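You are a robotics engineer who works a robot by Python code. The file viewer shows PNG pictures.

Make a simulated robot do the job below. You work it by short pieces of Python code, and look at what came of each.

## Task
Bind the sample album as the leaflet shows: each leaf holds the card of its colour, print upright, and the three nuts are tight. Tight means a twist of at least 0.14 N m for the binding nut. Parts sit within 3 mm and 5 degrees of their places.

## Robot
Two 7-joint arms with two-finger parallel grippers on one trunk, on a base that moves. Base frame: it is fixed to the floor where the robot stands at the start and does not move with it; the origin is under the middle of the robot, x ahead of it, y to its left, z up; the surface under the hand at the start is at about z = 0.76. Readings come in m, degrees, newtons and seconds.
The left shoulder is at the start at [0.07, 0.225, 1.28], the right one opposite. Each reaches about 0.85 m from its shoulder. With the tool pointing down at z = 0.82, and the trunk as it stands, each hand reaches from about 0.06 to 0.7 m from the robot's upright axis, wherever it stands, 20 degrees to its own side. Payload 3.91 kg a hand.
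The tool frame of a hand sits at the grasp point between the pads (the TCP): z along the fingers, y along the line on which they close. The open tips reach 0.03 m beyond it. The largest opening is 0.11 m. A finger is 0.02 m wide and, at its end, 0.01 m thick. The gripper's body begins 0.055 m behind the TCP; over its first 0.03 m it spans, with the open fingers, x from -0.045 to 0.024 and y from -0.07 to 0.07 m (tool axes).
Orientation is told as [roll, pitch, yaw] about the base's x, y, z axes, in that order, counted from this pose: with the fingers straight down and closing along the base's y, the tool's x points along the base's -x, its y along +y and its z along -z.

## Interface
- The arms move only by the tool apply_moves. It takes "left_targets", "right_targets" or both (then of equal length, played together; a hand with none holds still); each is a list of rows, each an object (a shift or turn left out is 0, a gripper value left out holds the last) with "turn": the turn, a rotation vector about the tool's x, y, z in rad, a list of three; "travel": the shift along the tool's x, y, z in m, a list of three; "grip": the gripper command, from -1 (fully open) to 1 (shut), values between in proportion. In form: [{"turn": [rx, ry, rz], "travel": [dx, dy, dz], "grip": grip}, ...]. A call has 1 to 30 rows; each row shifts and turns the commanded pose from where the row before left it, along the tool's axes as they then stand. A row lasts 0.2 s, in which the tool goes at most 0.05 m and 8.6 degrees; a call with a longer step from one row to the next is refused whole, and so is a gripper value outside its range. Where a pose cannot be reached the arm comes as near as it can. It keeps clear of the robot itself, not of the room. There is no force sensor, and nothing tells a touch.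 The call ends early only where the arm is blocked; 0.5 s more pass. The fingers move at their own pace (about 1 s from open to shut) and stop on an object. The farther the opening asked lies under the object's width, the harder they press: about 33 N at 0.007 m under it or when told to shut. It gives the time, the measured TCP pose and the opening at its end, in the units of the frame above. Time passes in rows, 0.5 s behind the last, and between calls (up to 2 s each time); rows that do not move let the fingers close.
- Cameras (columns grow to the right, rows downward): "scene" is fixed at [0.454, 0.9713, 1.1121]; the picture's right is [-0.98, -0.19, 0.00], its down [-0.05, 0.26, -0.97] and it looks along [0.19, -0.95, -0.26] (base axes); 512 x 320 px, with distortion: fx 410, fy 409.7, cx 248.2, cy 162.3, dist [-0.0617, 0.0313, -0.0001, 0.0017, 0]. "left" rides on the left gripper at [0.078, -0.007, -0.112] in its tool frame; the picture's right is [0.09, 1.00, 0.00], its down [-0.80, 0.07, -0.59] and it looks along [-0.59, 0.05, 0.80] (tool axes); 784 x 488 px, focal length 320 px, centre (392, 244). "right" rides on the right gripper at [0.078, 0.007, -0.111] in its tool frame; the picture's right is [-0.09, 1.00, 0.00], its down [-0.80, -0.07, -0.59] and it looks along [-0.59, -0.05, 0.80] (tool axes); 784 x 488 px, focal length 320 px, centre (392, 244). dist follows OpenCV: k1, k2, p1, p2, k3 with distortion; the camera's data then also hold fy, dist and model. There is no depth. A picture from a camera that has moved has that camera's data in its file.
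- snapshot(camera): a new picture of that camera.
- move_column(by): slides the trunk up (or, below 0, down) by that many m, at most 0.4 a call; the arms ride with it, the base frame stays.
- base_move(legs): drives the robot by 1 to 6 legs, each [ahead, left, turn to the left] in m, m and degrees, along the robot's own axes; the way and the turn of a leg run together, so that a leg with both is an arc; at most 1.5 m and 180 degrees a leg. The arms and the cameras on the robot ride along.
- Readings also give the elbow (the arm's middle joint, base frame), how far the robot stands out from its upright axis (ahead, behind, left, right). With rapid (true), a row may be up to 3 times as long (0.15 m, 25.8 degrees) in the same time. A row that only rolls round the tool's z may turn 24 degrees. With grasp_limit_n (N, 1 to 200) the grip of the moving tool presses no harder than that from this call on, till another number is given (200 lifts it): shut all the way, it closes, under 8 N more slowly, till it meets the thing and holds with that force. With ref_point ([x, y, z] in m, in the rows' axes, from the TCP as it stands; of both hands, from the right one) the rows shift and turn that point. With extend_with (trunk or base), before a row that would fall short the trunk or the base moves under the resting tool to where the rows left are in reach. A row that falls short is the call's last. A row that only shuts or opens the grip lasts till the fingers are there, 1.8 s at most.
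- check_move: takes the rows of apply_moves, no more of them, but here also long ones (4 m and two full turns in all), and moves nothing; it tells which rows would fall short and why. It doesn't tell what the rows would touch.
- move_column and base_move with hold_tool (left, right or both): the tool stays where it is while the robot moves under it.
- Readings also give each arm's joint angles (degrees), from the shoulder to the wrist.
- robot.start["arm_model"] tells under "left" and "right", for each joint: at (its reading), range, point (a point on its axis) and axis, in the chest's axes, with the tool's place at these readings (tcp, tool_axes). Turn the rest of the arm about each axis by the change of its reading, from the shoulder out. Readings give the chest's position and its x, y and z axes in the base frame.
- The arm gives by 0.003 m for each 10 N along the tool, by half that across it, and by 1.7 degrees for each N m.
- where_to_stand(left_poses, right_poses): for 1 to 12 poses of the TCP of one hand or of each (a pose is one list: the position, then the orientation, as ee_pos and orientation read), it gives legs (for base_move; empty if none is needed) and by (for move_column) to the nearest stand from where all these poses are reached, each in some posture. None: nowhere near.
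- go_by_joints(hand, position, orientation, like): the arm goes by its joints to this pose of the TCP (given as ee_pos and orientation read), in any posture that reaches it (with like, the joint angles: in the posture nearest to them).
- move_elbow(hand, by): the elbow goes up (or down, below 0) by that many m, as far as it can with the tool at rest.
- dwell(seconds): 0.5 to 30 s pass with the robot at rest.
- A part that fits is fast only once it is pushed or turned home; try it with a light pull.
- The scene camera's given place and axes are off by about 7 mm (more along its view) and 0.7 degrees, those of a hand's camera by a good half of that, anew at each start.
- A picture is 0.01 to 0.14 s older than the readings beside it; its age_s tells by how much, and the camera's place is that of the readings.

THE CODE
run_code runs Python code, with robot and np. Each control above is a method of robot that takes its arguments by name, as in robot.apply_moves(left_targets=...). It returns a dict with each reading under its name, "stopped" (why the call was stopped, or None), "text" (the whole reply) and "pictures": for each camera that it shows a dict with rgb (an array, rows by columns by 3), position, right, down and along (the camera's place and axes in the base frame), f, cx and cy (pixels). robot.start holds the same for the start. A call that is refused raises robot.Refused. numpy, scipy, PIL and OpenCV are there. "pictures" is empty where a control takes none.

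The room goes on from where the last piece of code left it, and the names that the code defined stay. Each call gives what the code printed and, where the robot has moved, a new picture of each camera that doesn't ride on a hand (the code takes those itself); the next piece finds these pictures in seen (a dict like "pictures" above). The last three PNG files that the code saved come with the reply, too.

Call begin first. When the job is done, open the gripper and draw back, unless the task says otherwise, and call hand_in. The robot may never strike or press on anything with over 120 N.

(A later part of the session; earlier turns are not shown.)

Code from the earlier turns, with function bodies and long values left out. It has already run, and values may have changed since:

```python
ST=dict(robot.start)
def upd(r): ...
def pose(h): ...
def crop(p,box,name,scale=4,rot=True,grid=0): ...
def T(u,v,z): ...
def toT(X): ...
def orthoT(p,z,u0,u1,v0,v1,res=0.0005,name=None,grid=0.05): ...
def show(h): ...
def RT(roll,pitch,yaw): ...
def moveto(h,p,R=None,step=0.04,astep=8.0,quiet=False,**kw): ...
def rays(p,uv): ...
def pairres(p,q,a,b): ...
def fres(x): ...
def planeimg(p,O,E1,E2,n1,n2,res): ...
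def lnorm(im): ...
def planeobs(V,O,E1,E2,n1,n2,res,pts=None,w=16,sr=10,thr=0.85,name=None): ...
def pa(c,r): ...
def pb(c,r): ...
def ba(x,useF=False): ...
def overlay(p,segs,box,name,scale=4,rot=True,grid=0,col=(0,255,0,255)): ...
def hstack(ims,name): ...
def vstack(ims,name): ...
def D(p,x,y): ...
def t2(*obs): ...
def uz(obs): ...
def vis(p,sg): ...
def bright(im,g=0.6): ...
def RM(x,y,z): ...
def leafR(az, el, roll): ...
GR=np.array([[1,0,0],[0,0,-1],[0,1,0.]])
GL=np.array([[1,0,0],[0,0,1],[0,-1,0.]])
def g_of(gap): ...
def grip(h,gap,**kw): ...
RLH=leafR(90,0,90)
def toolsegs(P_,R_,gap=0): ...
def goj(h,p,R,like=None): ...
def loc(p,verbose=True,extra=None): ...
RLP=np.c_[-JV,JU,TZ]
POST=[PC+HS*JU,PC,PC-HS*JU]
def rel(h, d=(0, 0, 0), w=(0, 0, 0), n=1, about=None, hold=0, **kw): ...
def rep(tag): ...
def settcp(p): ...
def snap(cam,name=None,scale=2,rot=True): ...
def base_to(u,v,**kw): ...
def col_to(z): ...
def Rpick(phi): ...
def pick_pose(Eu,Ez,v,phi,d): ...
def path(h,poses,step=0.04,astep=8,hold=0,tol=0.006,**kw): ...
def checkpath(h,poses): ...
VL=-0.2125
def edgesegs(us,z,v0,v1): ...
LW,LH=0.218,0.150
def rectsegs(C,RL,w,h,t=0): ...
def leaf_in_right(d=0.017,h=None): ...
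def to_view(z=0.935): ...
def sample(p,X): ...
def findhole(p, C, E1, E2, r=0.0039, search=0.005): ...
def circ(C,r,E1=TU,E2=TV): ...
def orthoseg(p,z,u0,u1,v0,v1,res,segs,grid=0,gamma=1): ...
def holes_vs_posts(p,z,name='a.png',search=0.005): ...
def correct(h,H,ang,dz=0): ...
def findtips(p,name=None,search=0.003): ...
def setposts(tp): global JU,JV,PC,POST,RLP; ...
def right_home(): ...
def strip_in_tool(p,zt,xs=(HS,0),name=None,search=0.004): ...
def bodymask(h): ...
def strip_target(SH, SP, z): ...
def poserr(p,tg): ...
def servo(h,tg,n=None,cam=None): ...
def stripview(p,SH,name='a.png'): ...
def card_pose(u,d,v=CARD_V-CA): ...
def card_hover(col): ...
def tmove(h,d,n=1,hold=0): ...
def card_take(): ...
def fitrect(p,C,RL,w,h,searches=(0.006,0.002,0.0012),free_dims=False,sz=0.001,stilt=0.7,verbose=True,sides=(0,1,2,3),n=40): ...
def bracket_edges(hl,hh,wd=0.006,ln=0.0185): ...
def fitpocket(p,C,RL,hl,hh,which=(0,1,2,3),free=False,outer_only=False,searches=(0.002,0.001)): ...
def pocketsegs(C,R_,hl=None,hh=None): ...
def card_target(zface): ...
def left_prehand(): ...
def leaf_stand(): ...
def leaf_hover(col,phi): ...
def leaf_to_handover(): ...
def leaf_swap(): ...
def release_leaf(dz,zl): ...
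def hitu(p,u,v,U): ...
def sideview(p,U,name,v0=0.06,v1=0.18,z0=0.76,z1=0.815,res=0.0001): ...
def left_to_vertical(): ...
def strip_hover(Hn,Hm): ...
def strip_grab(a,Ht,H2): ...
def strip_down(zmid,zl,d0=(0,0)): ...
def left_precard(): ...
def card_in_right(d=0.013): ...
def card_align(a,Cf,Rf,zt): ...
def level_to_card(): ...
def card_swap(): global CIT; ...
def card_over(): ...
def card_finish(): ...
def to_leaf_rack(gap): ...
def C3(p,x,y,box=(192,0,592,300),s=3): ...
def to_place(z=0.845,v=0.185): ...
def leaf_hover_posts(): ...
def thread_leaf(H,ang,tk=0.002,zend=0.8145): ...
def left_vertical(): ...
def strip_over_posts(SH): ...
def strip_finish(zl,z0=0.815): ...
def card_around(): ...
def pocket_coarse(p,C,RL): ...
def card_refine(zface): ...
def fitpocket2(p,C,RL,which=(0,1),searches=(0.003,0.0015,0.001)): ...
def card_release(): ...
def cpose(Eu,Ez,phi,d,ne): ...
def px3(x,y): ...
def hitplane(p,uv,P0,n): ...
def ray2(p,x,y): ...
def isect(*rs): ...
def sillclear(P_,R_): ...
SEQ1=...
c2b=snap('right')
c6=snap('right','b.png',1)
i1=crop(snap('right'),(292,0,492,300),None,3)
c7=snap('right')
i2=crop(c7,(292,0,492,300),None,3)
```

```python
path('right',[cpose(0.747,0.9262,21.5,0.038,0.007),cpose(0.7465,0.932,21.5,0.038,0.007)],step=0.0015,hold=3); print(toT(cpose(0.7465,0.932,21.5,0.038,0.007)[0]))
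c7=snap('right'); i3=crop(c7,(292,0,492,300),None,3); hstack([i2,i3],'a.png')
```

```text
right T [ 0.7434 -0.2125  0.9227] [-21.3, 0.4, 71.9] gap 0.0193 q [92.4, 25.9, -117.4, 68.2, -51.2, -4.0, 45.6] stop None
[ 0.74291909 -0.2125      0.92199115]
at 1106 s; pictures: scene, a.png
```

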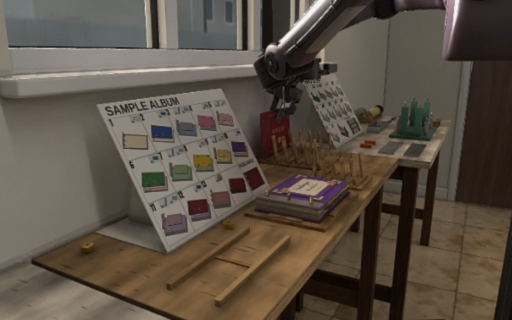

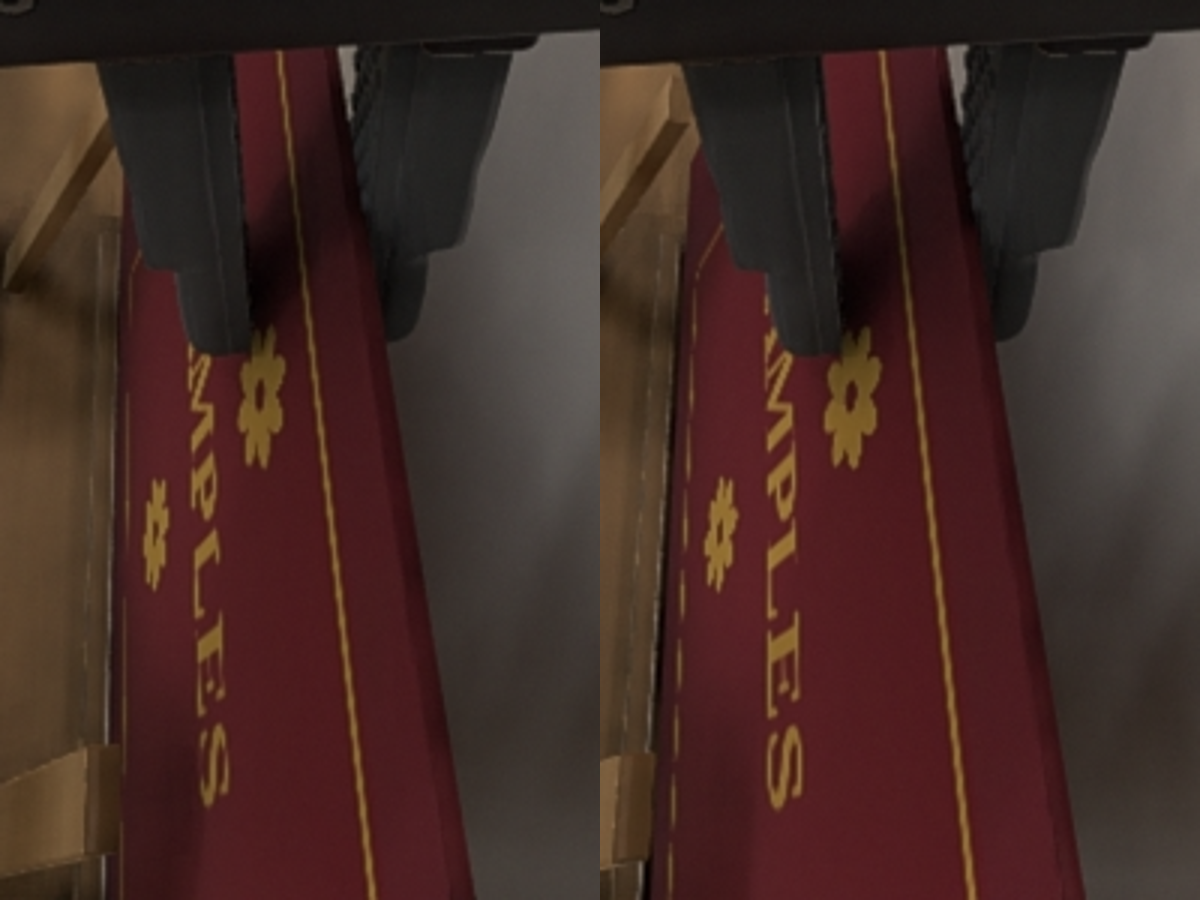

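```python
path('right',[cpose(0.735,0.9345,21,0.038,0.0065),cpose(0.722,0.939,20.5,0.038,0.004)],step=0.003,hold=2)
i1=crop(snap('right'),(292,0,492,300),None,3)
assert 0.004<ST['right_finger_gap']<0.018
path('right',[cpose(0.708,0.948,20,0.038,0.002),cpose(0.694,0.959,19,0.038,0)],step=0.003,hold=2)
i2=crop(snap('right'),(292,0,492,300),None,3); hstack([i1,i2],'a.png')
```

```text
right T [ 0.722  -0.2131  0.9287] [-21.3, -0.1, 71.6] gap 0.0121 q [93.7, 29.7, -116.4, 75.6, -52.4, -6.8, 48.0] stop None
right T [ 0.6977 -0.2129  0.9522] [-19.4, 0.0, 71.7] gap 0.0029 q [97.3, 32.6, -116.4, 82.6, -56.2, -6.4, 51.2] stop None
at 1112 s; pictures: scene, a.png
```

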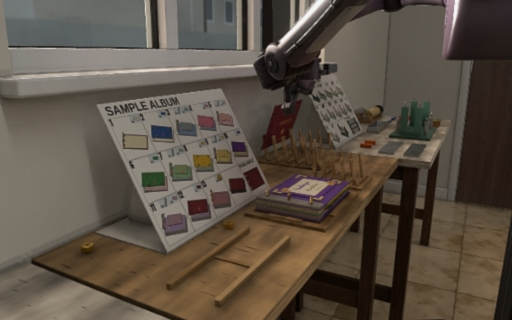

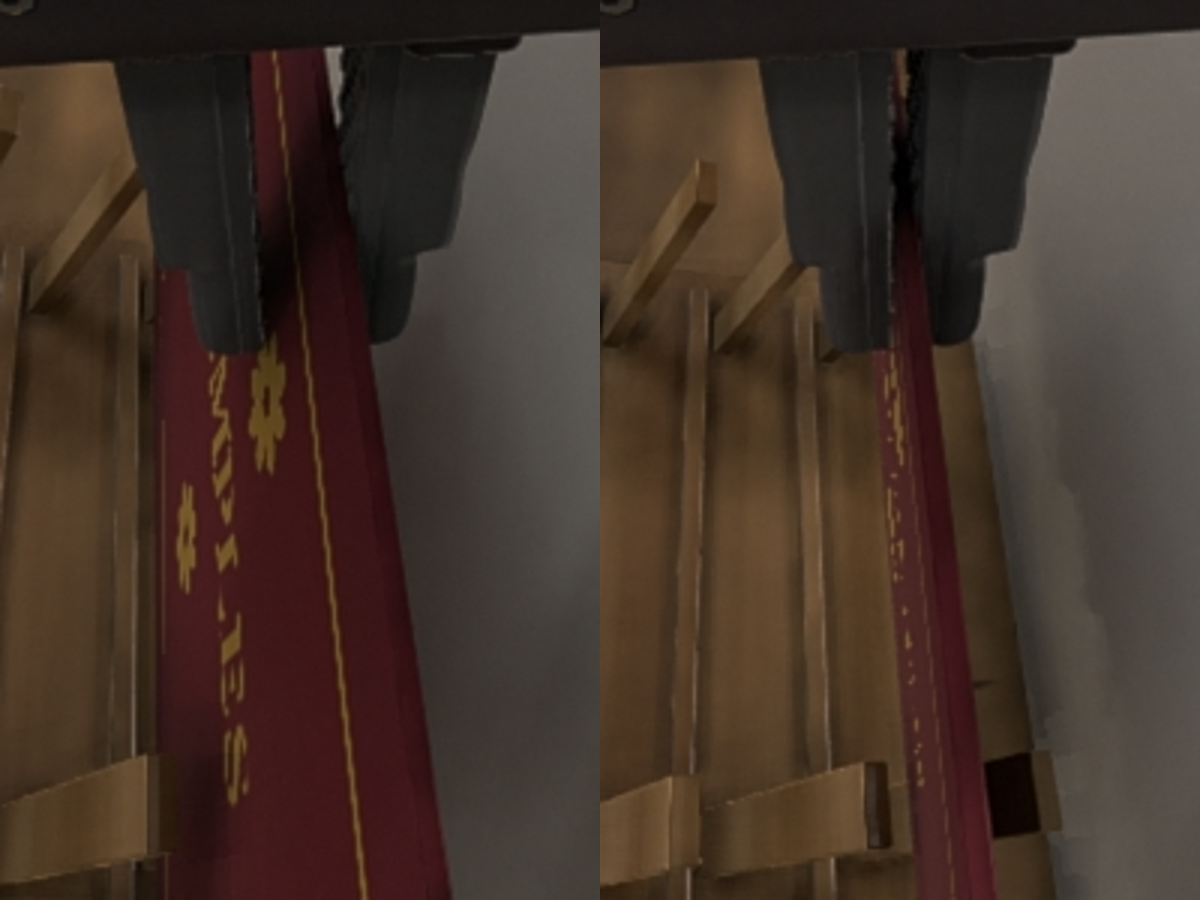

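```python
grip('right',0,grasp_limit_n=200)
path('right',[cpose(0.690,0.985,19,0.038,0),cpose(0.684,1.02,19,0.038,0)],step=0.008)
path('right',[cpose(0.63,1.11,0,0.038,0)],step=0.02,astep=4,hold=1)
assert 0.001<ST['right_finger_gap']<0.004
path('left',[(pose('left')[0],pose('left')[1],0.03)])
path('right',[(T(0.52,-0.2,1.11),RT(0,0,90)),(T(0.50,-0.16,1.09),RLH@GR)],step=0.03,astep=6)
base_to(0.0,0.14); col_to(1.22)
moveto('right',T(0.42,0.05,1.03),RLH@GR,step=0.02); show('left')
print(LW,LH)
CVW,CVH=0.226,0.1555
C,RL=leaf_in_right(0.039,CVH)
b=snap('left');a=snap('right')
hstack([overlay(b,vis(b,rectsegs(C,RL,CVW,CVH))+toolsegs(*b['tcp'],0.03),(292,0,492,300),None,3),overlay(a,vis(a,rectsegs(C,RL,CVW,CVH)),(292,0,492,300),None,3)],'a.png')
```

```text
right gap 0.0024
right T [ 0.6857 -0.2103  1.015 ] [-20.0, -0.4, 71.7] gap 0.0024 q [103.5, 36.3, -112.5, 89.2, -63.3, -5.0, 53.5] stop None
right T [ 0.6328 -0.2136  1.1003] [-0.1, 0.2, 71.6] gap 0.0024 q [121.6, 28.6, -122.8, 85.8, -75.6, 28.1, 53.6] stop None
left T [0.5116 0.0966 1.0817] [-150.8, -89.5, 42.2] gap 0.0295 q [74.9, 72.4, -106.8, 108.1, 8.4, 55.8, 65.8] stop None
right T [ 0.4987 -0.1595  1.0904] [78.0, -89.6, -6.3] gap 0.0024 q [83.3, 76.1, -116.3, 112.7, 10.8, 53.7, 66.7] stop None
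base [0.001 0.135] -17.5 None
right T [0.4197 0.0498 1.0279] [-53.1, -90.0, 124.9] gap 0.0024 q [79.6, 71.2, -113.3, 114.0, 11.4, 47.5, 65.7] stop None
left T [0.4351 0.2664 1.0198] [-115.8, -89.6, 7.1] gap 0.0295 q [73.3, 72.0, -105.3, 107.5, 7.6, 55.9, 65.1] stop None
0.218 0.15
at 1130 s; pictures: scene, a.png
```

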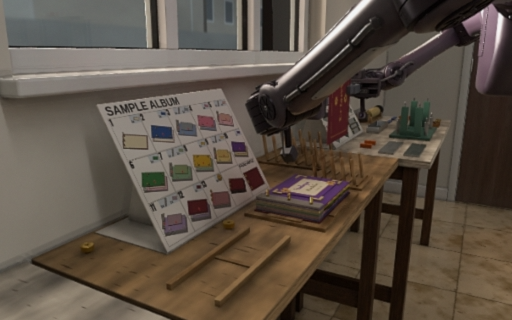

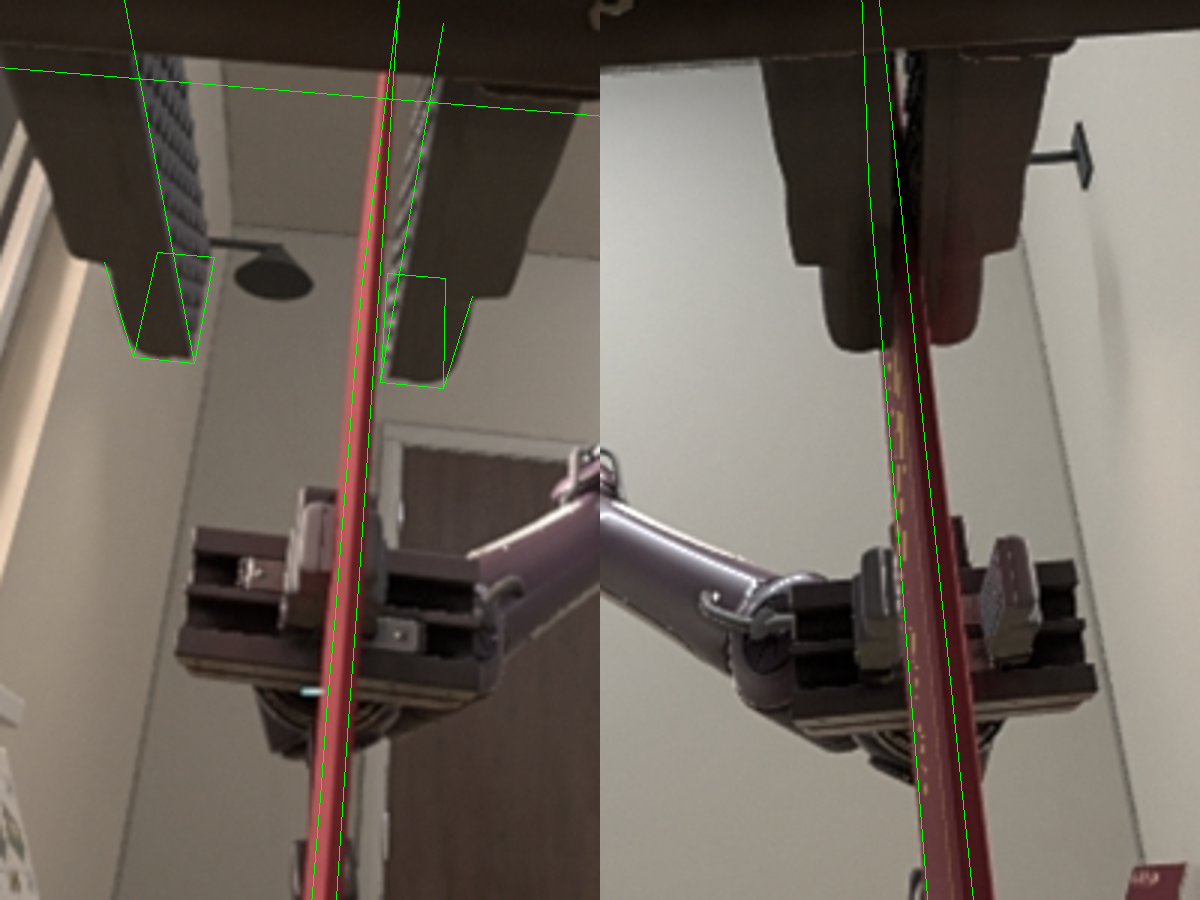

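```python
C,RL=leaf_in_right(0.039,CVH)
path('left',[(C-RL[:,1]*(CVH/2+0.05)+T(0.0005,0,0),RL@GL,0.03),(C-RL[:,1]*(CVH/2+0.03-0.018)+T(0.0005,0,0),RL@GL)],step=0.012,hold=2)
b=snap('left');a=snap('right'); C,RL=leaf_in_right(0.039,CVH)
hstack([overlay(b,vis(b,rectsegs(C,RL,CVW,CVH))+toolsegs(*b['tcp'],0.03),(292,0,492,300),None,3),overlay(a,vis(a,rectsegs(C,RL,CVW,CVH)),(292,0,492,300),None,3)],'a.png')
s_=snap('scene'); overlay(s_,rectsegs(C,RL,CVW,CVH),(270,40,400,170),'b.png',6,rot=False)
```

```text
left T [0.4201 0.2096 1.0292] [34.2, -89.8, -142.4] gap 0.0295 q [72.3, 68.5, -104.0, 113.7, 6.8, 45.6, 63.8] stop None
at 1132 s; pictures: scene, a.png, b.png
```

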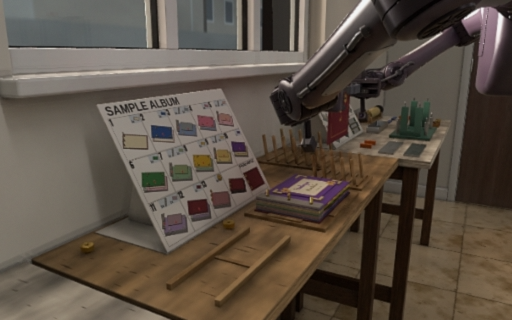

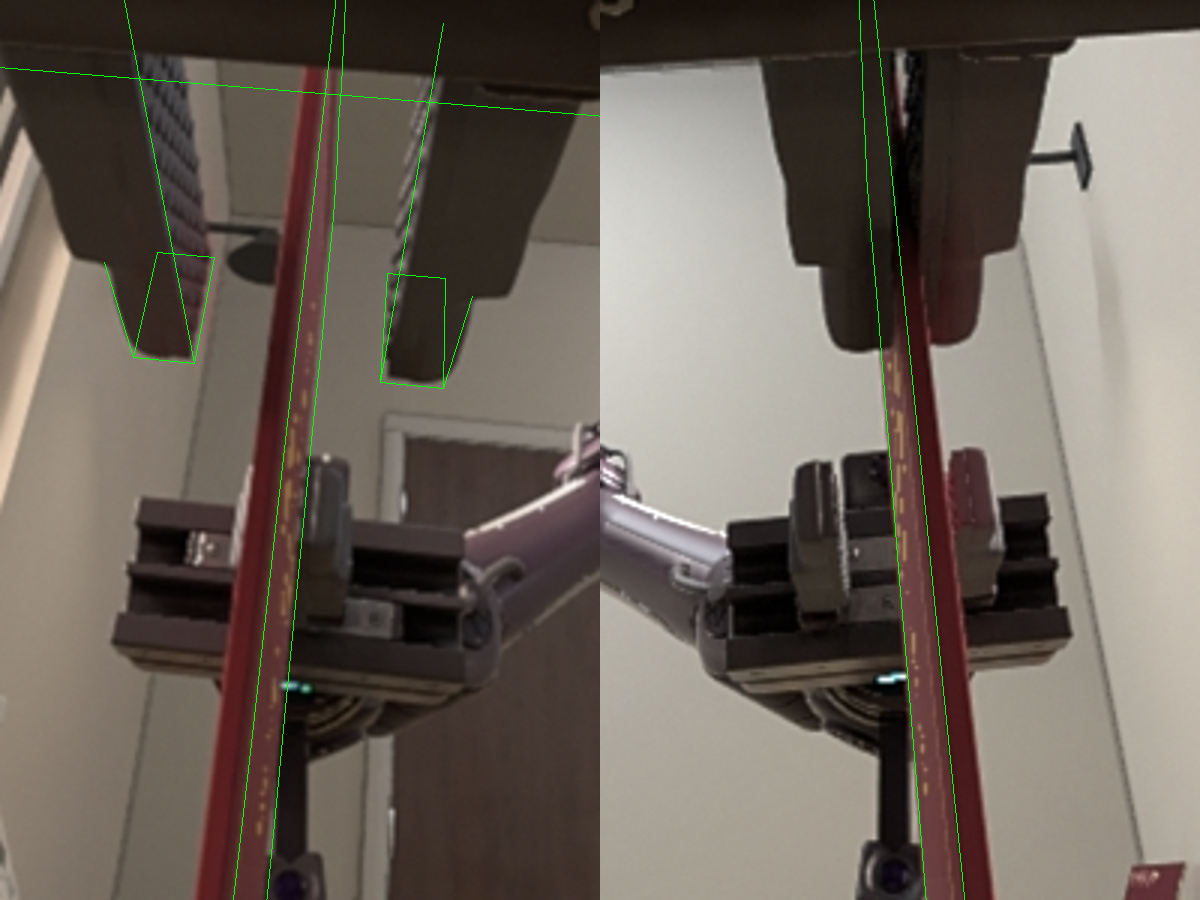

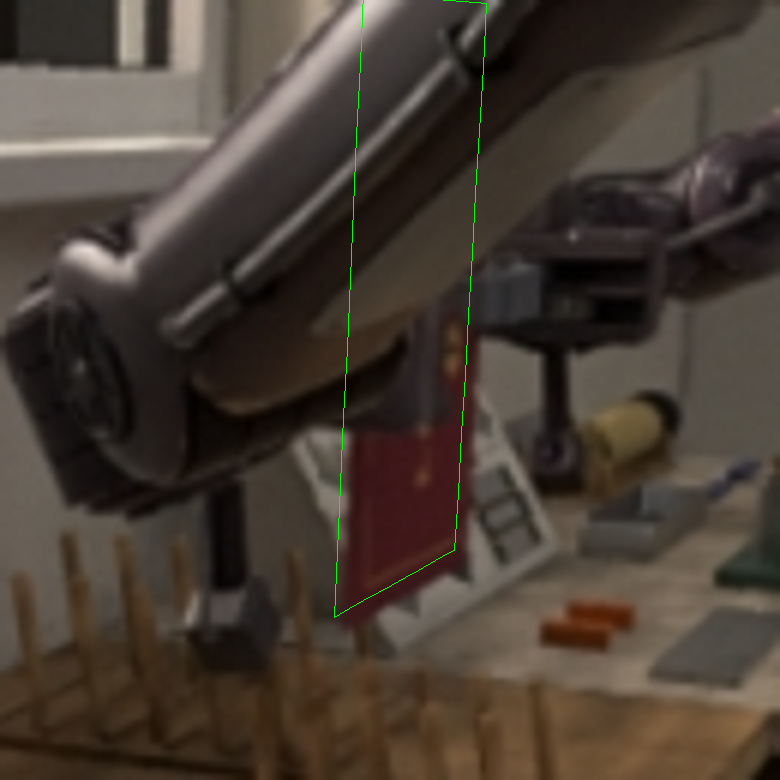

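```python
rel('left',T(0.002,0,0),n=2,hold=2)
H,ang=leaf_hover_posts()
```

```text
left gap 0.0019
right gap 0.0304
left T [0.4212 0.2096 1.0271] [-1.0, -89.9, -107.3] gap 0.002 q [32.6, 64.6, -52.8, 113.1, -21.9, 44.6, 51.2] stop None
left T [0.4273 0.2447 0.9852] [-90.0, 0.2, 72.0] gap 0.002 q [-24.0, 20.5, -44.9, 130.7, 48.0, -3.8, 80.8] stop None
left T [0.385  0.1846 0.9003] [-89.8, -0.2, 72.0] gap 0.0021 q [-26.2, 13.3, -52.4, 113.8, 51.8, 11.7, 83.8] stop None
left T [0.3853 0.1872 0.8445] [-90.0, 0.0, 71.9] gap 0.0021 q [-25.3, 11.0, -49.5, 102.6, 50.5, 17.3, 91.4] stop None
right T [0.4761 0.2319 0.9453] [-0.1, -0.2, -108.1] gap 0.1101 q [115.4, -12.0, -125.8, 78.4, -53.5, 32.0, -86.5] stop None
loc n 60 res 0.059 d [-0.08 -0.58 -0.59] [-0.01  0.05  0.03]
holes r [np.float64(3.85), np.float64(3.26), np.float64(3.95)] res [0.08, 0.14, 0.09] z from spacing 0.8461 err mm [[1.73, 1.21], [1.71, 1.05], [1.73, 0.78]] ang 0.23
at 1156 s; pictures: scene, b.png, c.png
```

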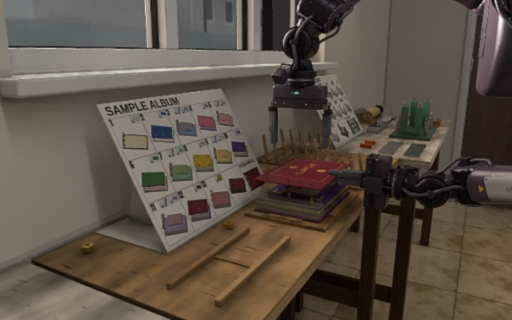

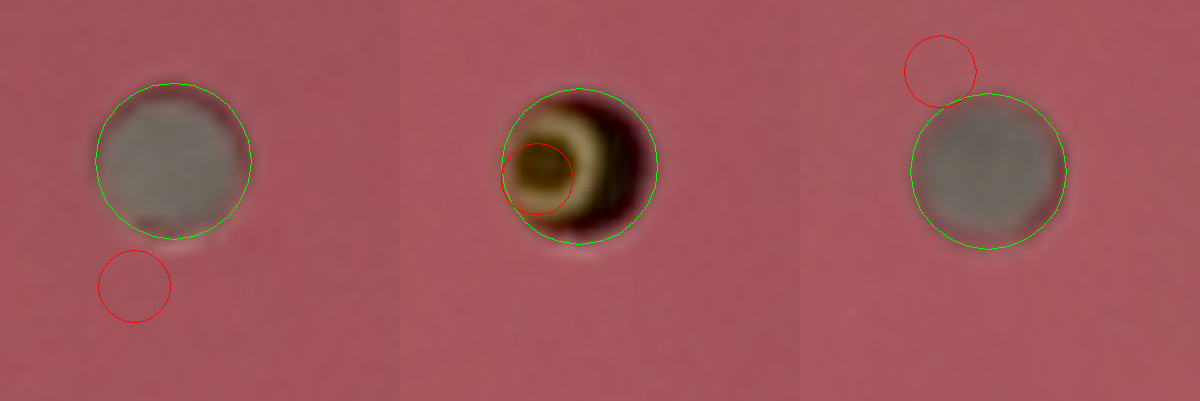

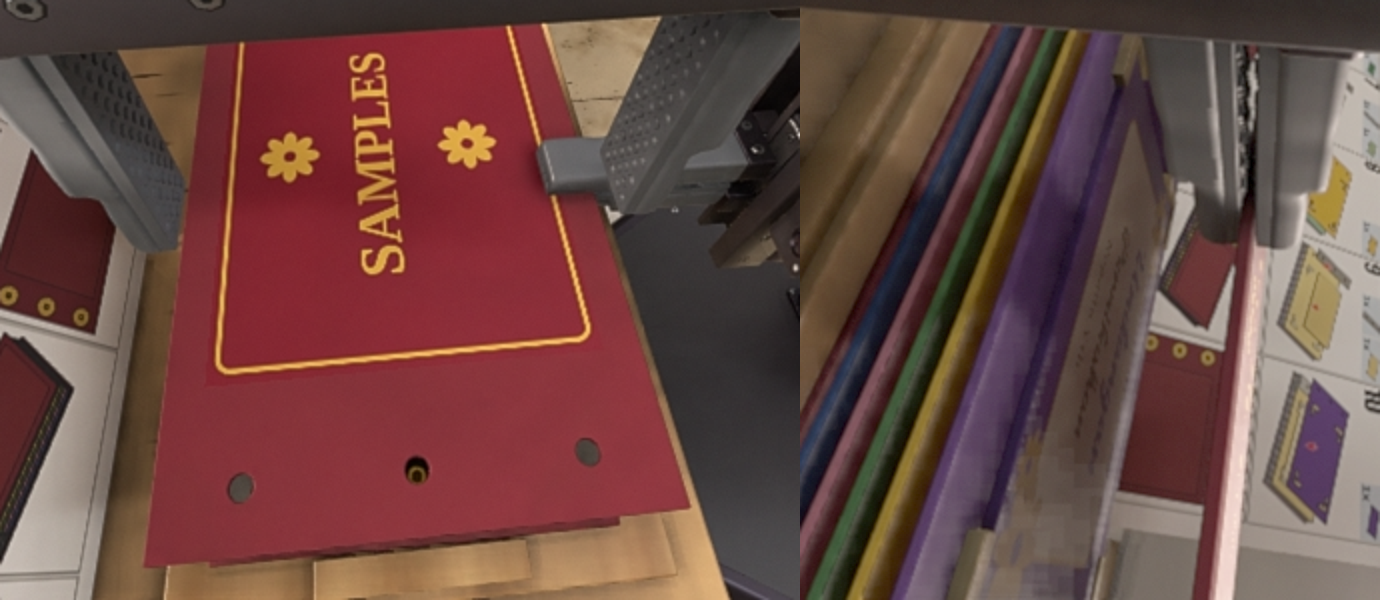

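```python
thread_leaf(H,ang,0.003,0.8165)
b=snap('left'); bright(crop(b,(330,0,620,300),None,3),0.7).save('c.png')
```

```text
holes r [np.float64(3.35), np.float64(3.47), np.float64(3.33)] res [0.08, 0.06, 0.12] z from spacing 0.8241 err mm [[0.53, -1.6], [0.63, -1.21], [0.53, -1.24]] ang -0.2
holes r [np.float64(3.39), np.float64(3.51), np.float64(3.37)] res [0.07, 0.06, 0.07] z from spacing 0.825 err mm [[0.56, -1.0], [0.63, -0.71], [0.56, -0.72]] ang -0.15
left T [0.383  0.1869 0.817 ] [-90.3, -0.1, 71.5] gap 0.0022 q [-24.8, 9.5, -48.4, 96.3, 49.8, 21.0, 94.7] stop None
at 1160 s; pictures: scene, a.png, c.png
```

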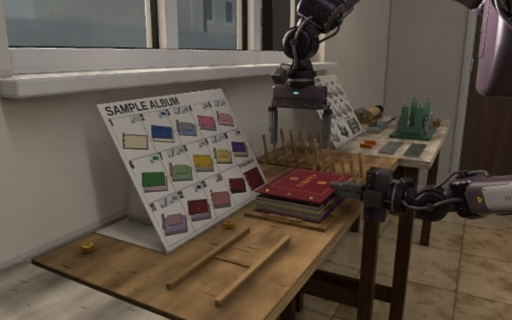

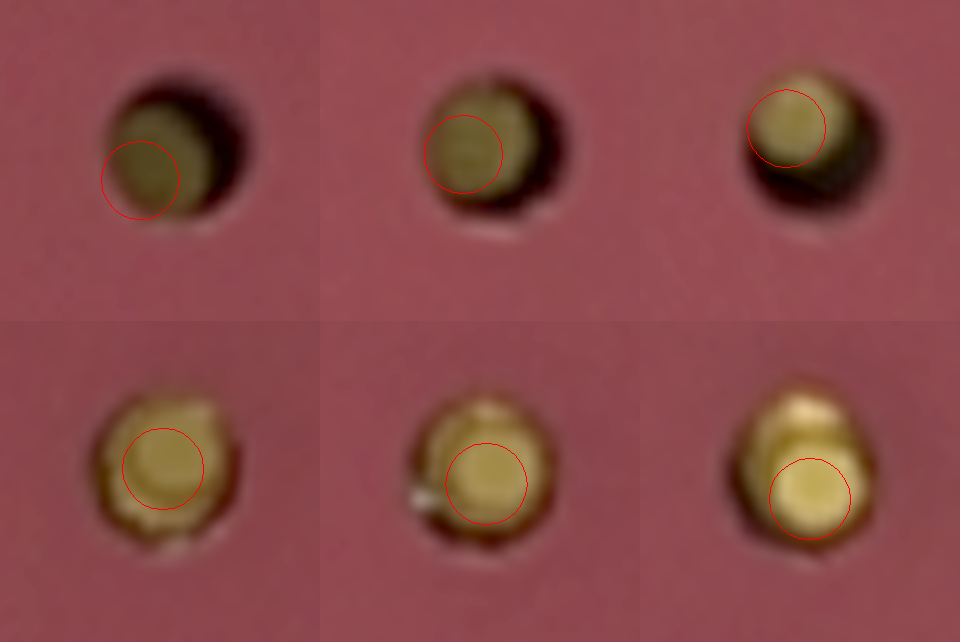

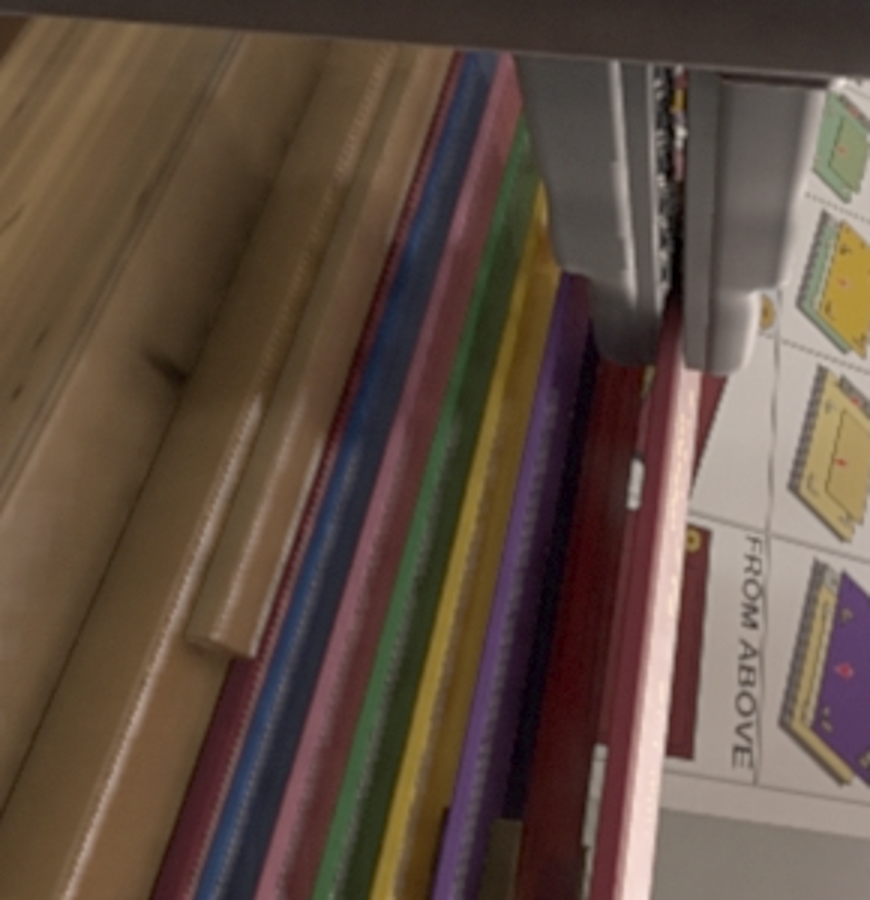

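```python
rel('left',T(0,-0.0003,-0.002),n=2,hold=1); show('left')
P_,R_=pose('left')
ok=checkpath('left',[(P_+T(-0.024,-0.042,0),R_),(P_+T(-0.04,-0.042,0),R_)]); assert ok
grip('left',0.007)
rel('left',T(-0.024,-0.042,0),n=12); rel('left',T(-0.016,0,0),n=3,hold=3); show('left')
a=settcp(loc(snap('right'))); VIEWC=a
orthoT(a,0.8052,0.38,0.57,0.06,0.32,0.0002,'a.png',0.02)
b=snap('left'); crop(b,(300,0,560,300),'b.png',3)
```

```text
left T [0.3835 0.1855 0.8144] [-90.3, -0.1, 71.5] gap 0.0022 q [-24.7, 9.2, -48.3, 95.7, 49.8, 21.2, 94.9] stop None
every row is in reach
left gap 0.0062
left T [0.343  0.1437 0.8144] [-90.1, 0.0, 71.4] gap 0.0061 q [-27.6, 4.8, -53.4, 92.9, 53.7, 26.1, 92.3] stop None
loc n 60 res 0.059 d [ 0.34 -0.62 -0.47] [-0.01  0.03  0.02]
at 1165 s; pictures: scene, a.png, b.png
```

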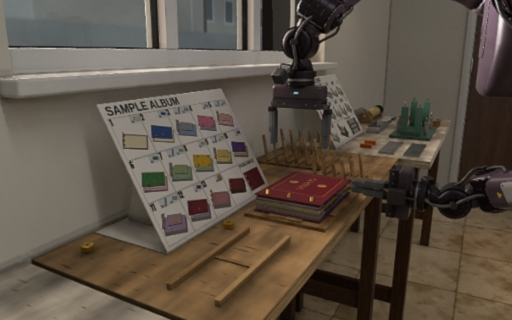

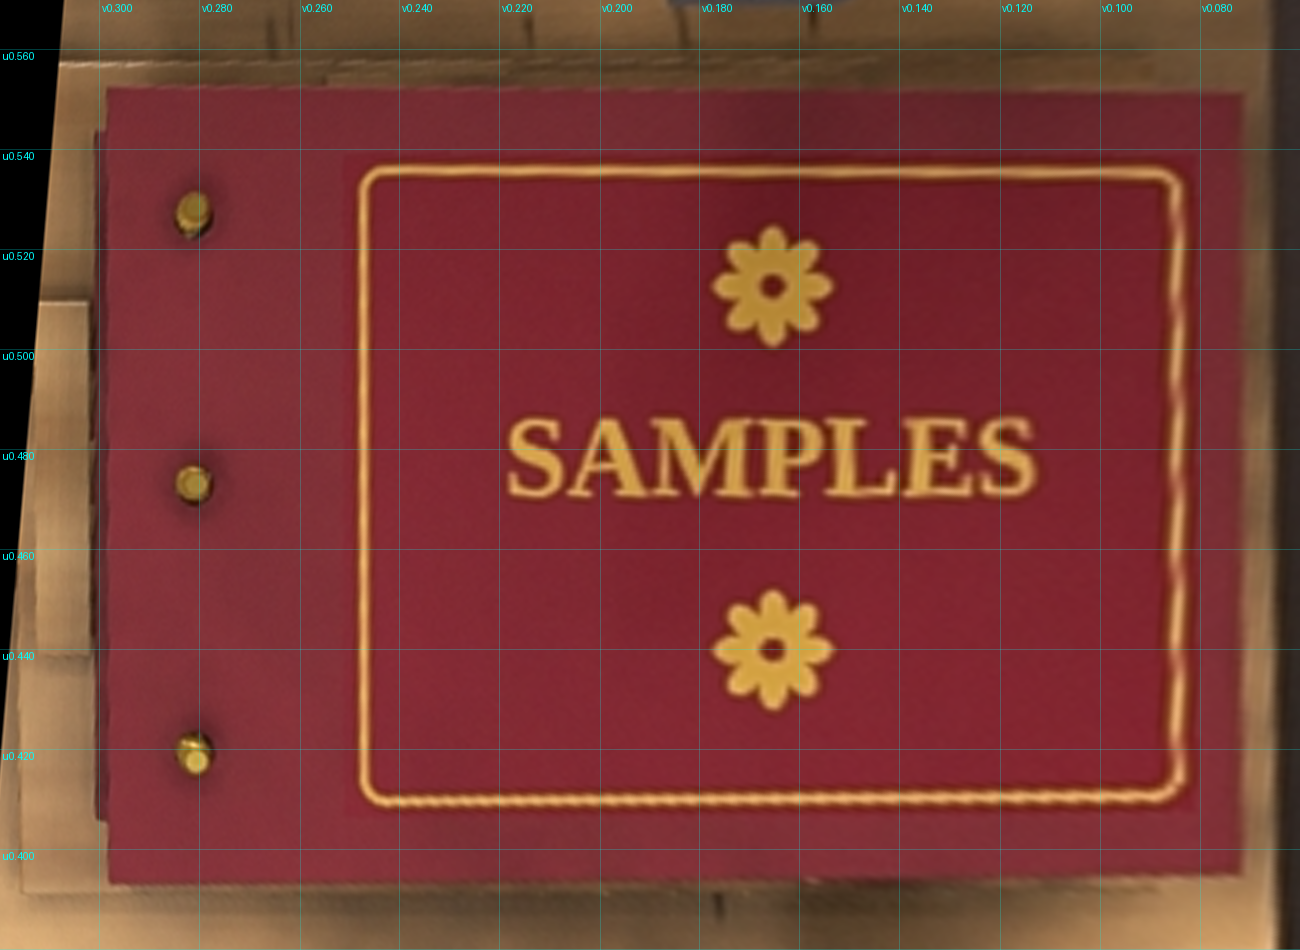

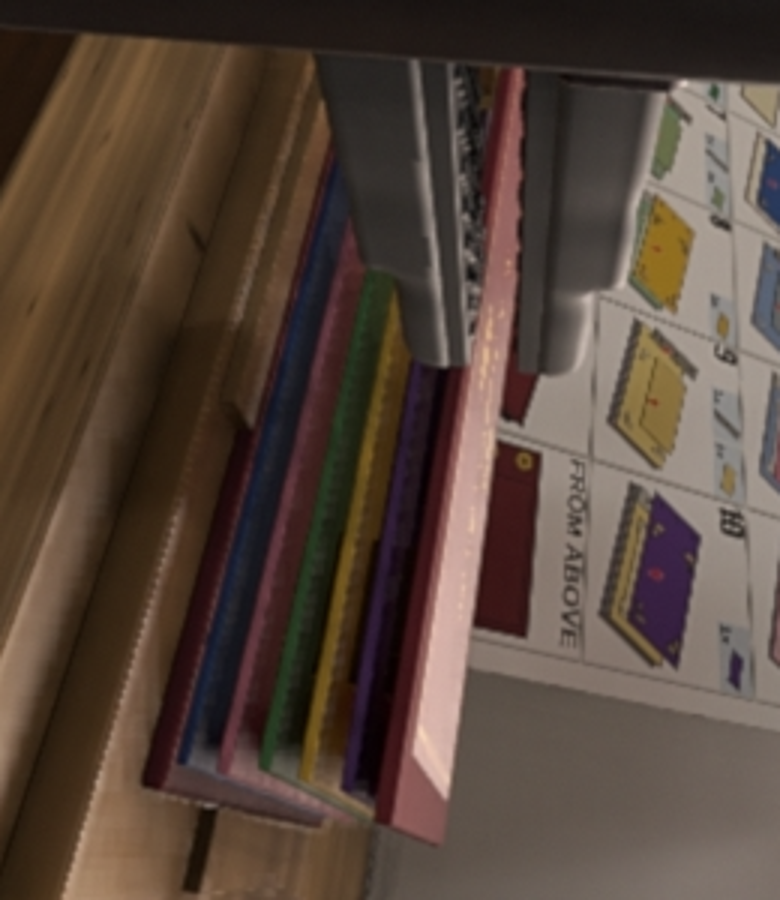

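```python
sideview(b,0.3965,'a.png',v0=0.14,v1=0.31,z0=0.76,z1=0.825,res=0.00012)
Cc,Rc,ww,hh=fitrect(VIEWC,T(0.473,0.185,0.808),RLP,0.226,0.1555,searches=(0.004,0.002,0.001),sz=0.005,stilt=3)
for a_ in(-1,1):
    for b_ in(-1,1): print(np.round(toT(Cc+Rc@[a_*0.113,b_*0.0778,0]),4))
```

```text
rect d mm [-3.43 -0.1   1.52] deg [ 0.53  1.11 -0.11] dims [0.226  0.1555] inl 88 / 160
[0.3949 0.3013 0.811 ]
[0.5505 0.3015 0.8124]
[0.3952 0.0754 0.8066]
[0.5508 0.0755 0.8081]
at 1165 s; pictures: a.png
```

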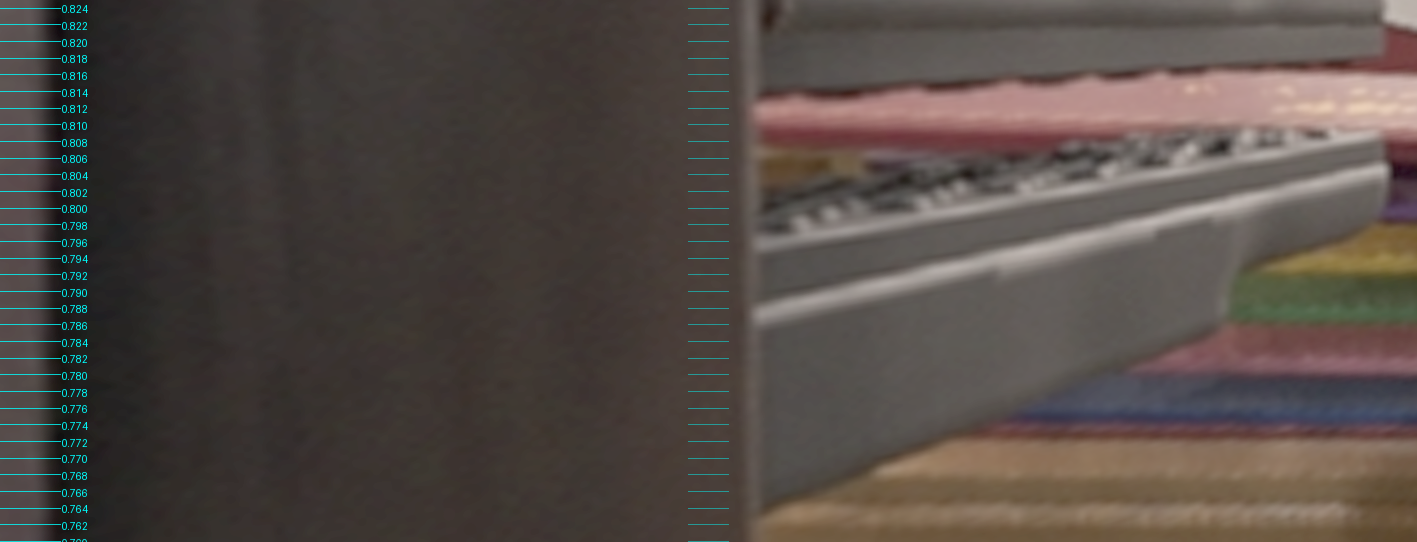

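```python
P_,R_=pose('left')
path('left',[(T(0.335,0.32,0.812),RLP@GL)],step=0.03,hold=3)
b=snap('left'); sideview(b,0.3965,'a.png',v0=0.21,v1=0.32,z0=0.76,z1=0.825,res=0.0001); crop(b,(300,0,560,300),'b.png',3)
```

```text
left T [0.333  0.3202 0.811 ] [-90.3, 0.4, 71.9] gap 0.0061 q [-37.1, 28.2, -39.3, 105.7, 51.9, 23.7, 109.5] stop None
at 1167 s; pictures: scene, a.png, b.png
```

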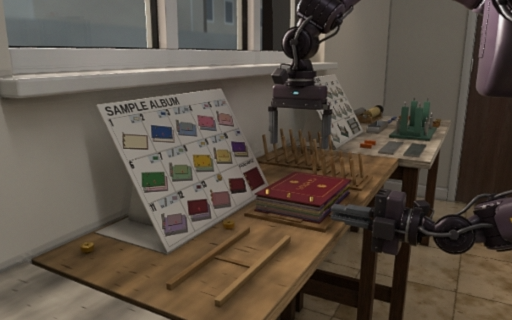

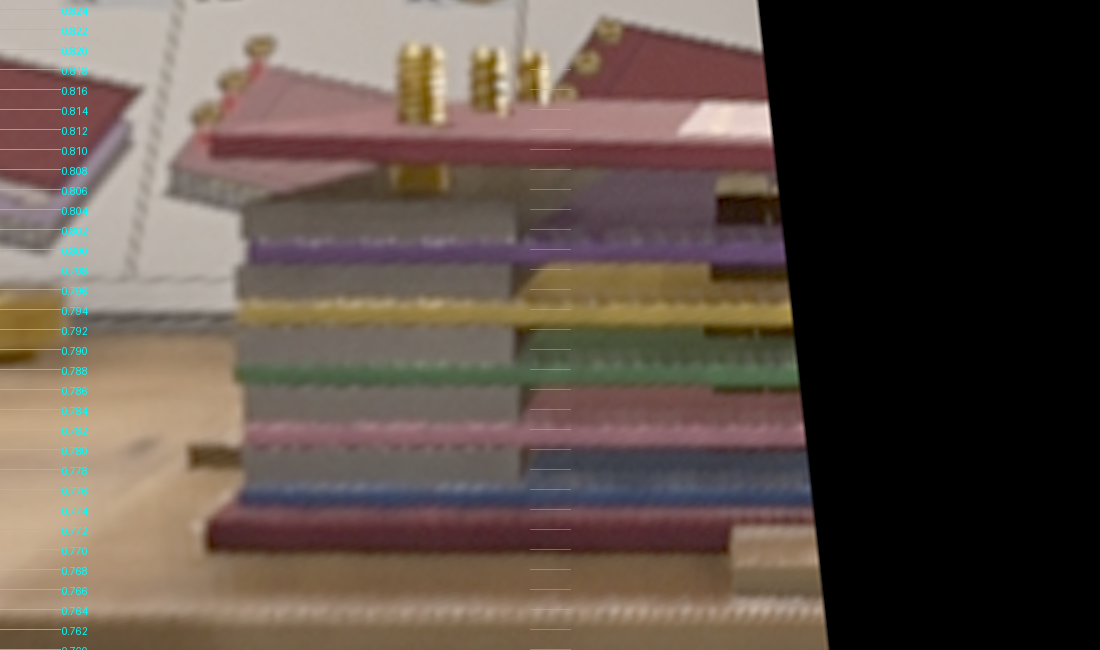

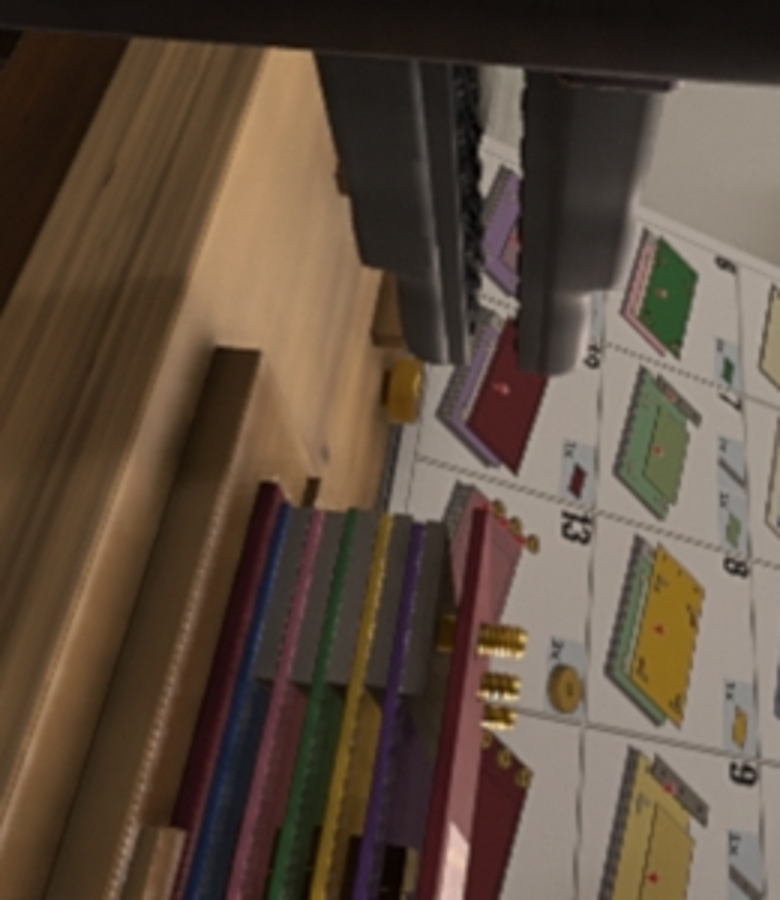

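```python
path('right',[(T(0.479,0.215,0.87),RT(0,0,270))],hold=3)
a=settcp(loc(snap('right'))); print(toT(a['position']))
hstack([orthoseg(a,0.8115,toT(X)[0]-0.008,toT(X)[0]+0.008,0.275,0.291,0.00004,[(circ(X,0.002),(255,0,0,255)),(circ(X-[0,0,0.0085],0.003),(0,255,0,255))],gamma=0.6) for X in POST],'a.png')
bright(crop(b,(380,60,430,150),None,12),0.8).save('b.png')
```

```text
right T [0.479  0.2148 0.8691] [-0.1, -0.2, -108.1] gap 0.1101 q [102.5, -10.2, -126.1, 74.2, -55.6, 21.6, -92.5] stop None
loc n 28 res 0.062 d [ 0.66 -0.29 -0.73] [ 0.02 -0.03 -0.03]
[0.48735748 0.29638527 0.9864212 ]
at 1169 s; pictures: scene, a.png, b.png
```

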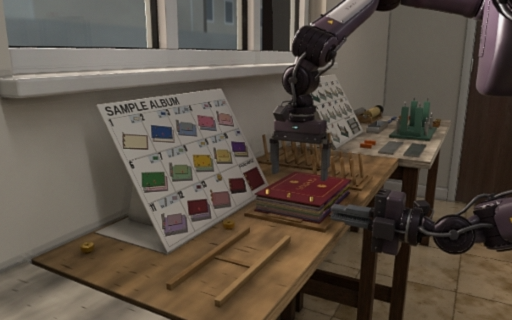

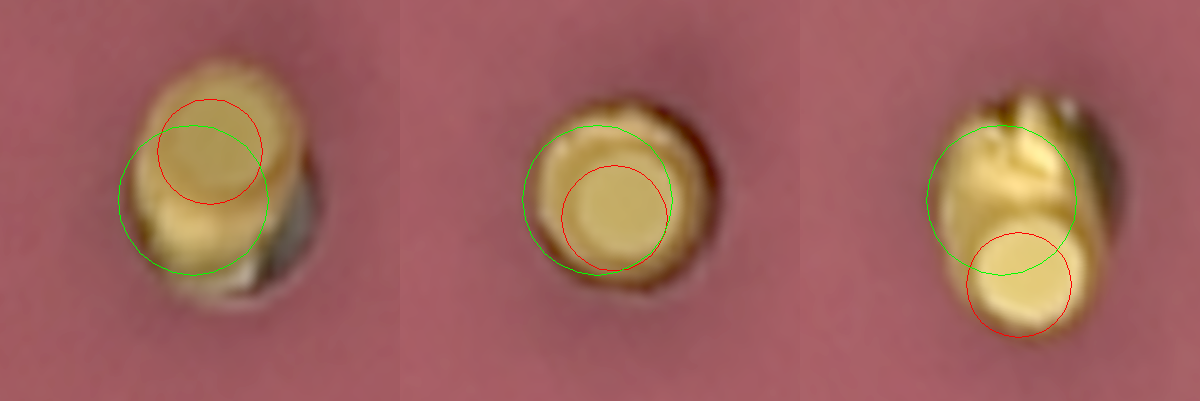

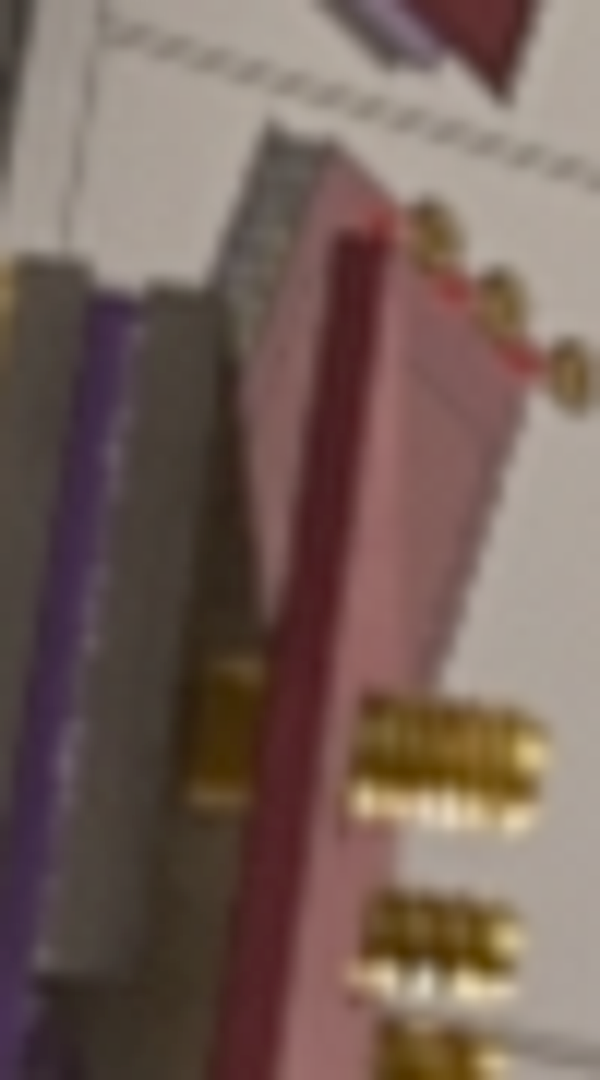

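```python
path('right',[(T(0.473,0.061,0.87),RT(0,0,270))],hold=2)
path('right',[(T(0.473,0.061,0.845),RT(0,0,270))],step=0.01,hold=3)
a=snap('right'); overlay(a,rectsegs(Cc,Rc,0.226,0.1555)+toolsegs(*a['tcp'],0.11),(192,0,592,300),'a.png',3)
```

```text
right T [0.4725 0.0603 0.8686] [0.0, 0.3, -108.5] gap 0.1101 q [106.5, 16.8, -128.9, 97.0, -54.1, 11.6, -100.6] stop None
right T [0.4735 0.062  0.8471] [0.3, 0.1, -108.6] gap 0.1101 q [103.6, 15.3, -130.0, 94.8, -52.8, 9.8, -100.8] stop None
at 1171 s; pictures: scene, a.png
```

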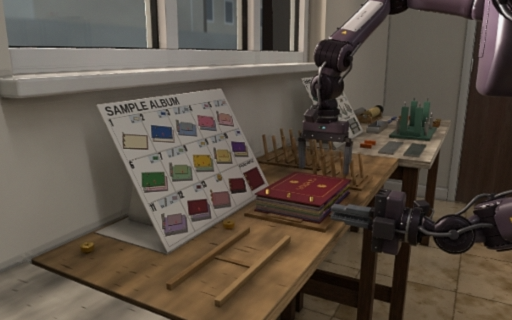

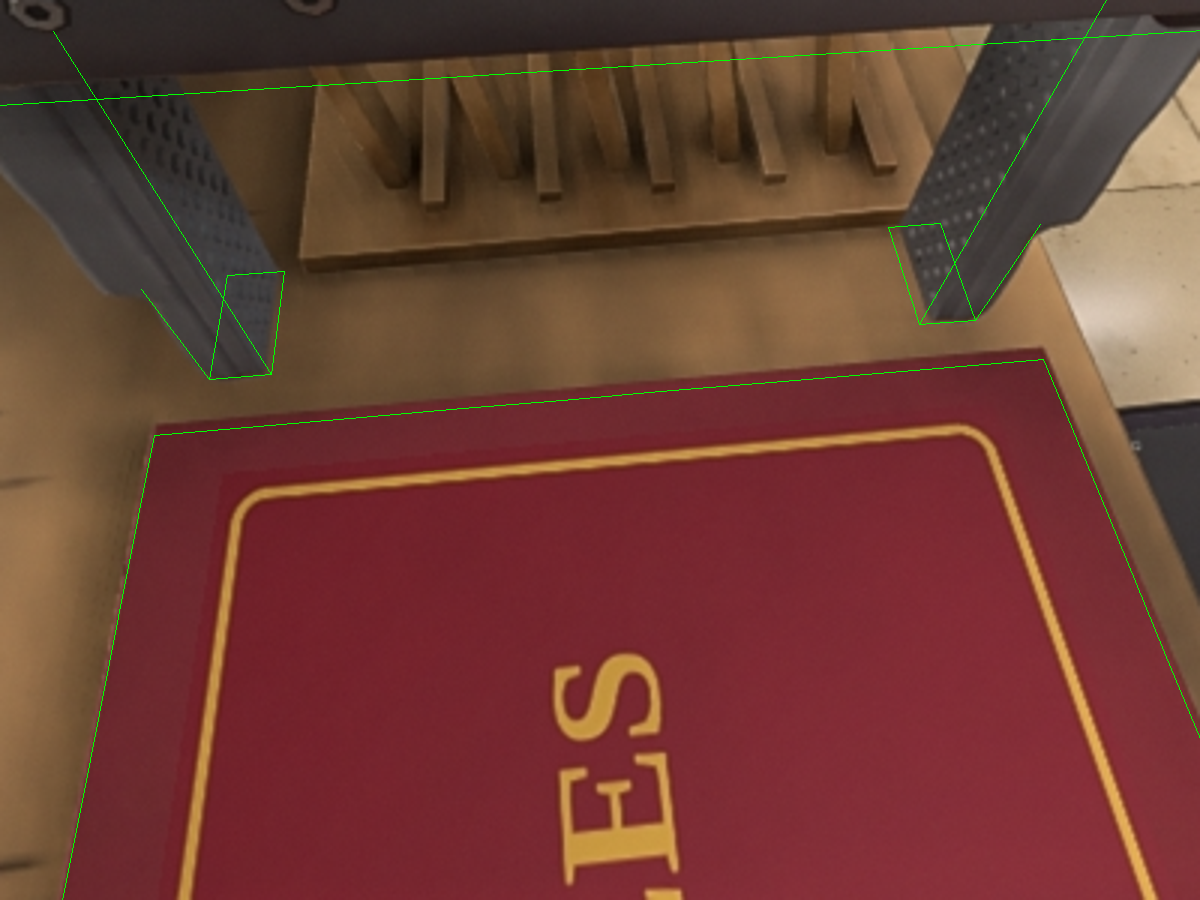

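```python
path('right',[(T(0.473,0.0575,0.845),RT(0,0,270)),(T(0.473,0.0575,0.831),RT(0,0,270))],step=0.005,hold=3)
a=snap('right'); orthoT(a,0.807,0.385,0.56,0.04,0.11,0.00015,'a.png',0.01)
```

```text
right T [0.4732 0.0572 0.8295] [-0.2, -0.3, -108.1] gap 0.1101 q [100.3, 16.5, -128.1, 93.2, -54.7, 8.1, -103.7] stop None
at 1173 s; pictures: scene, a.png
```

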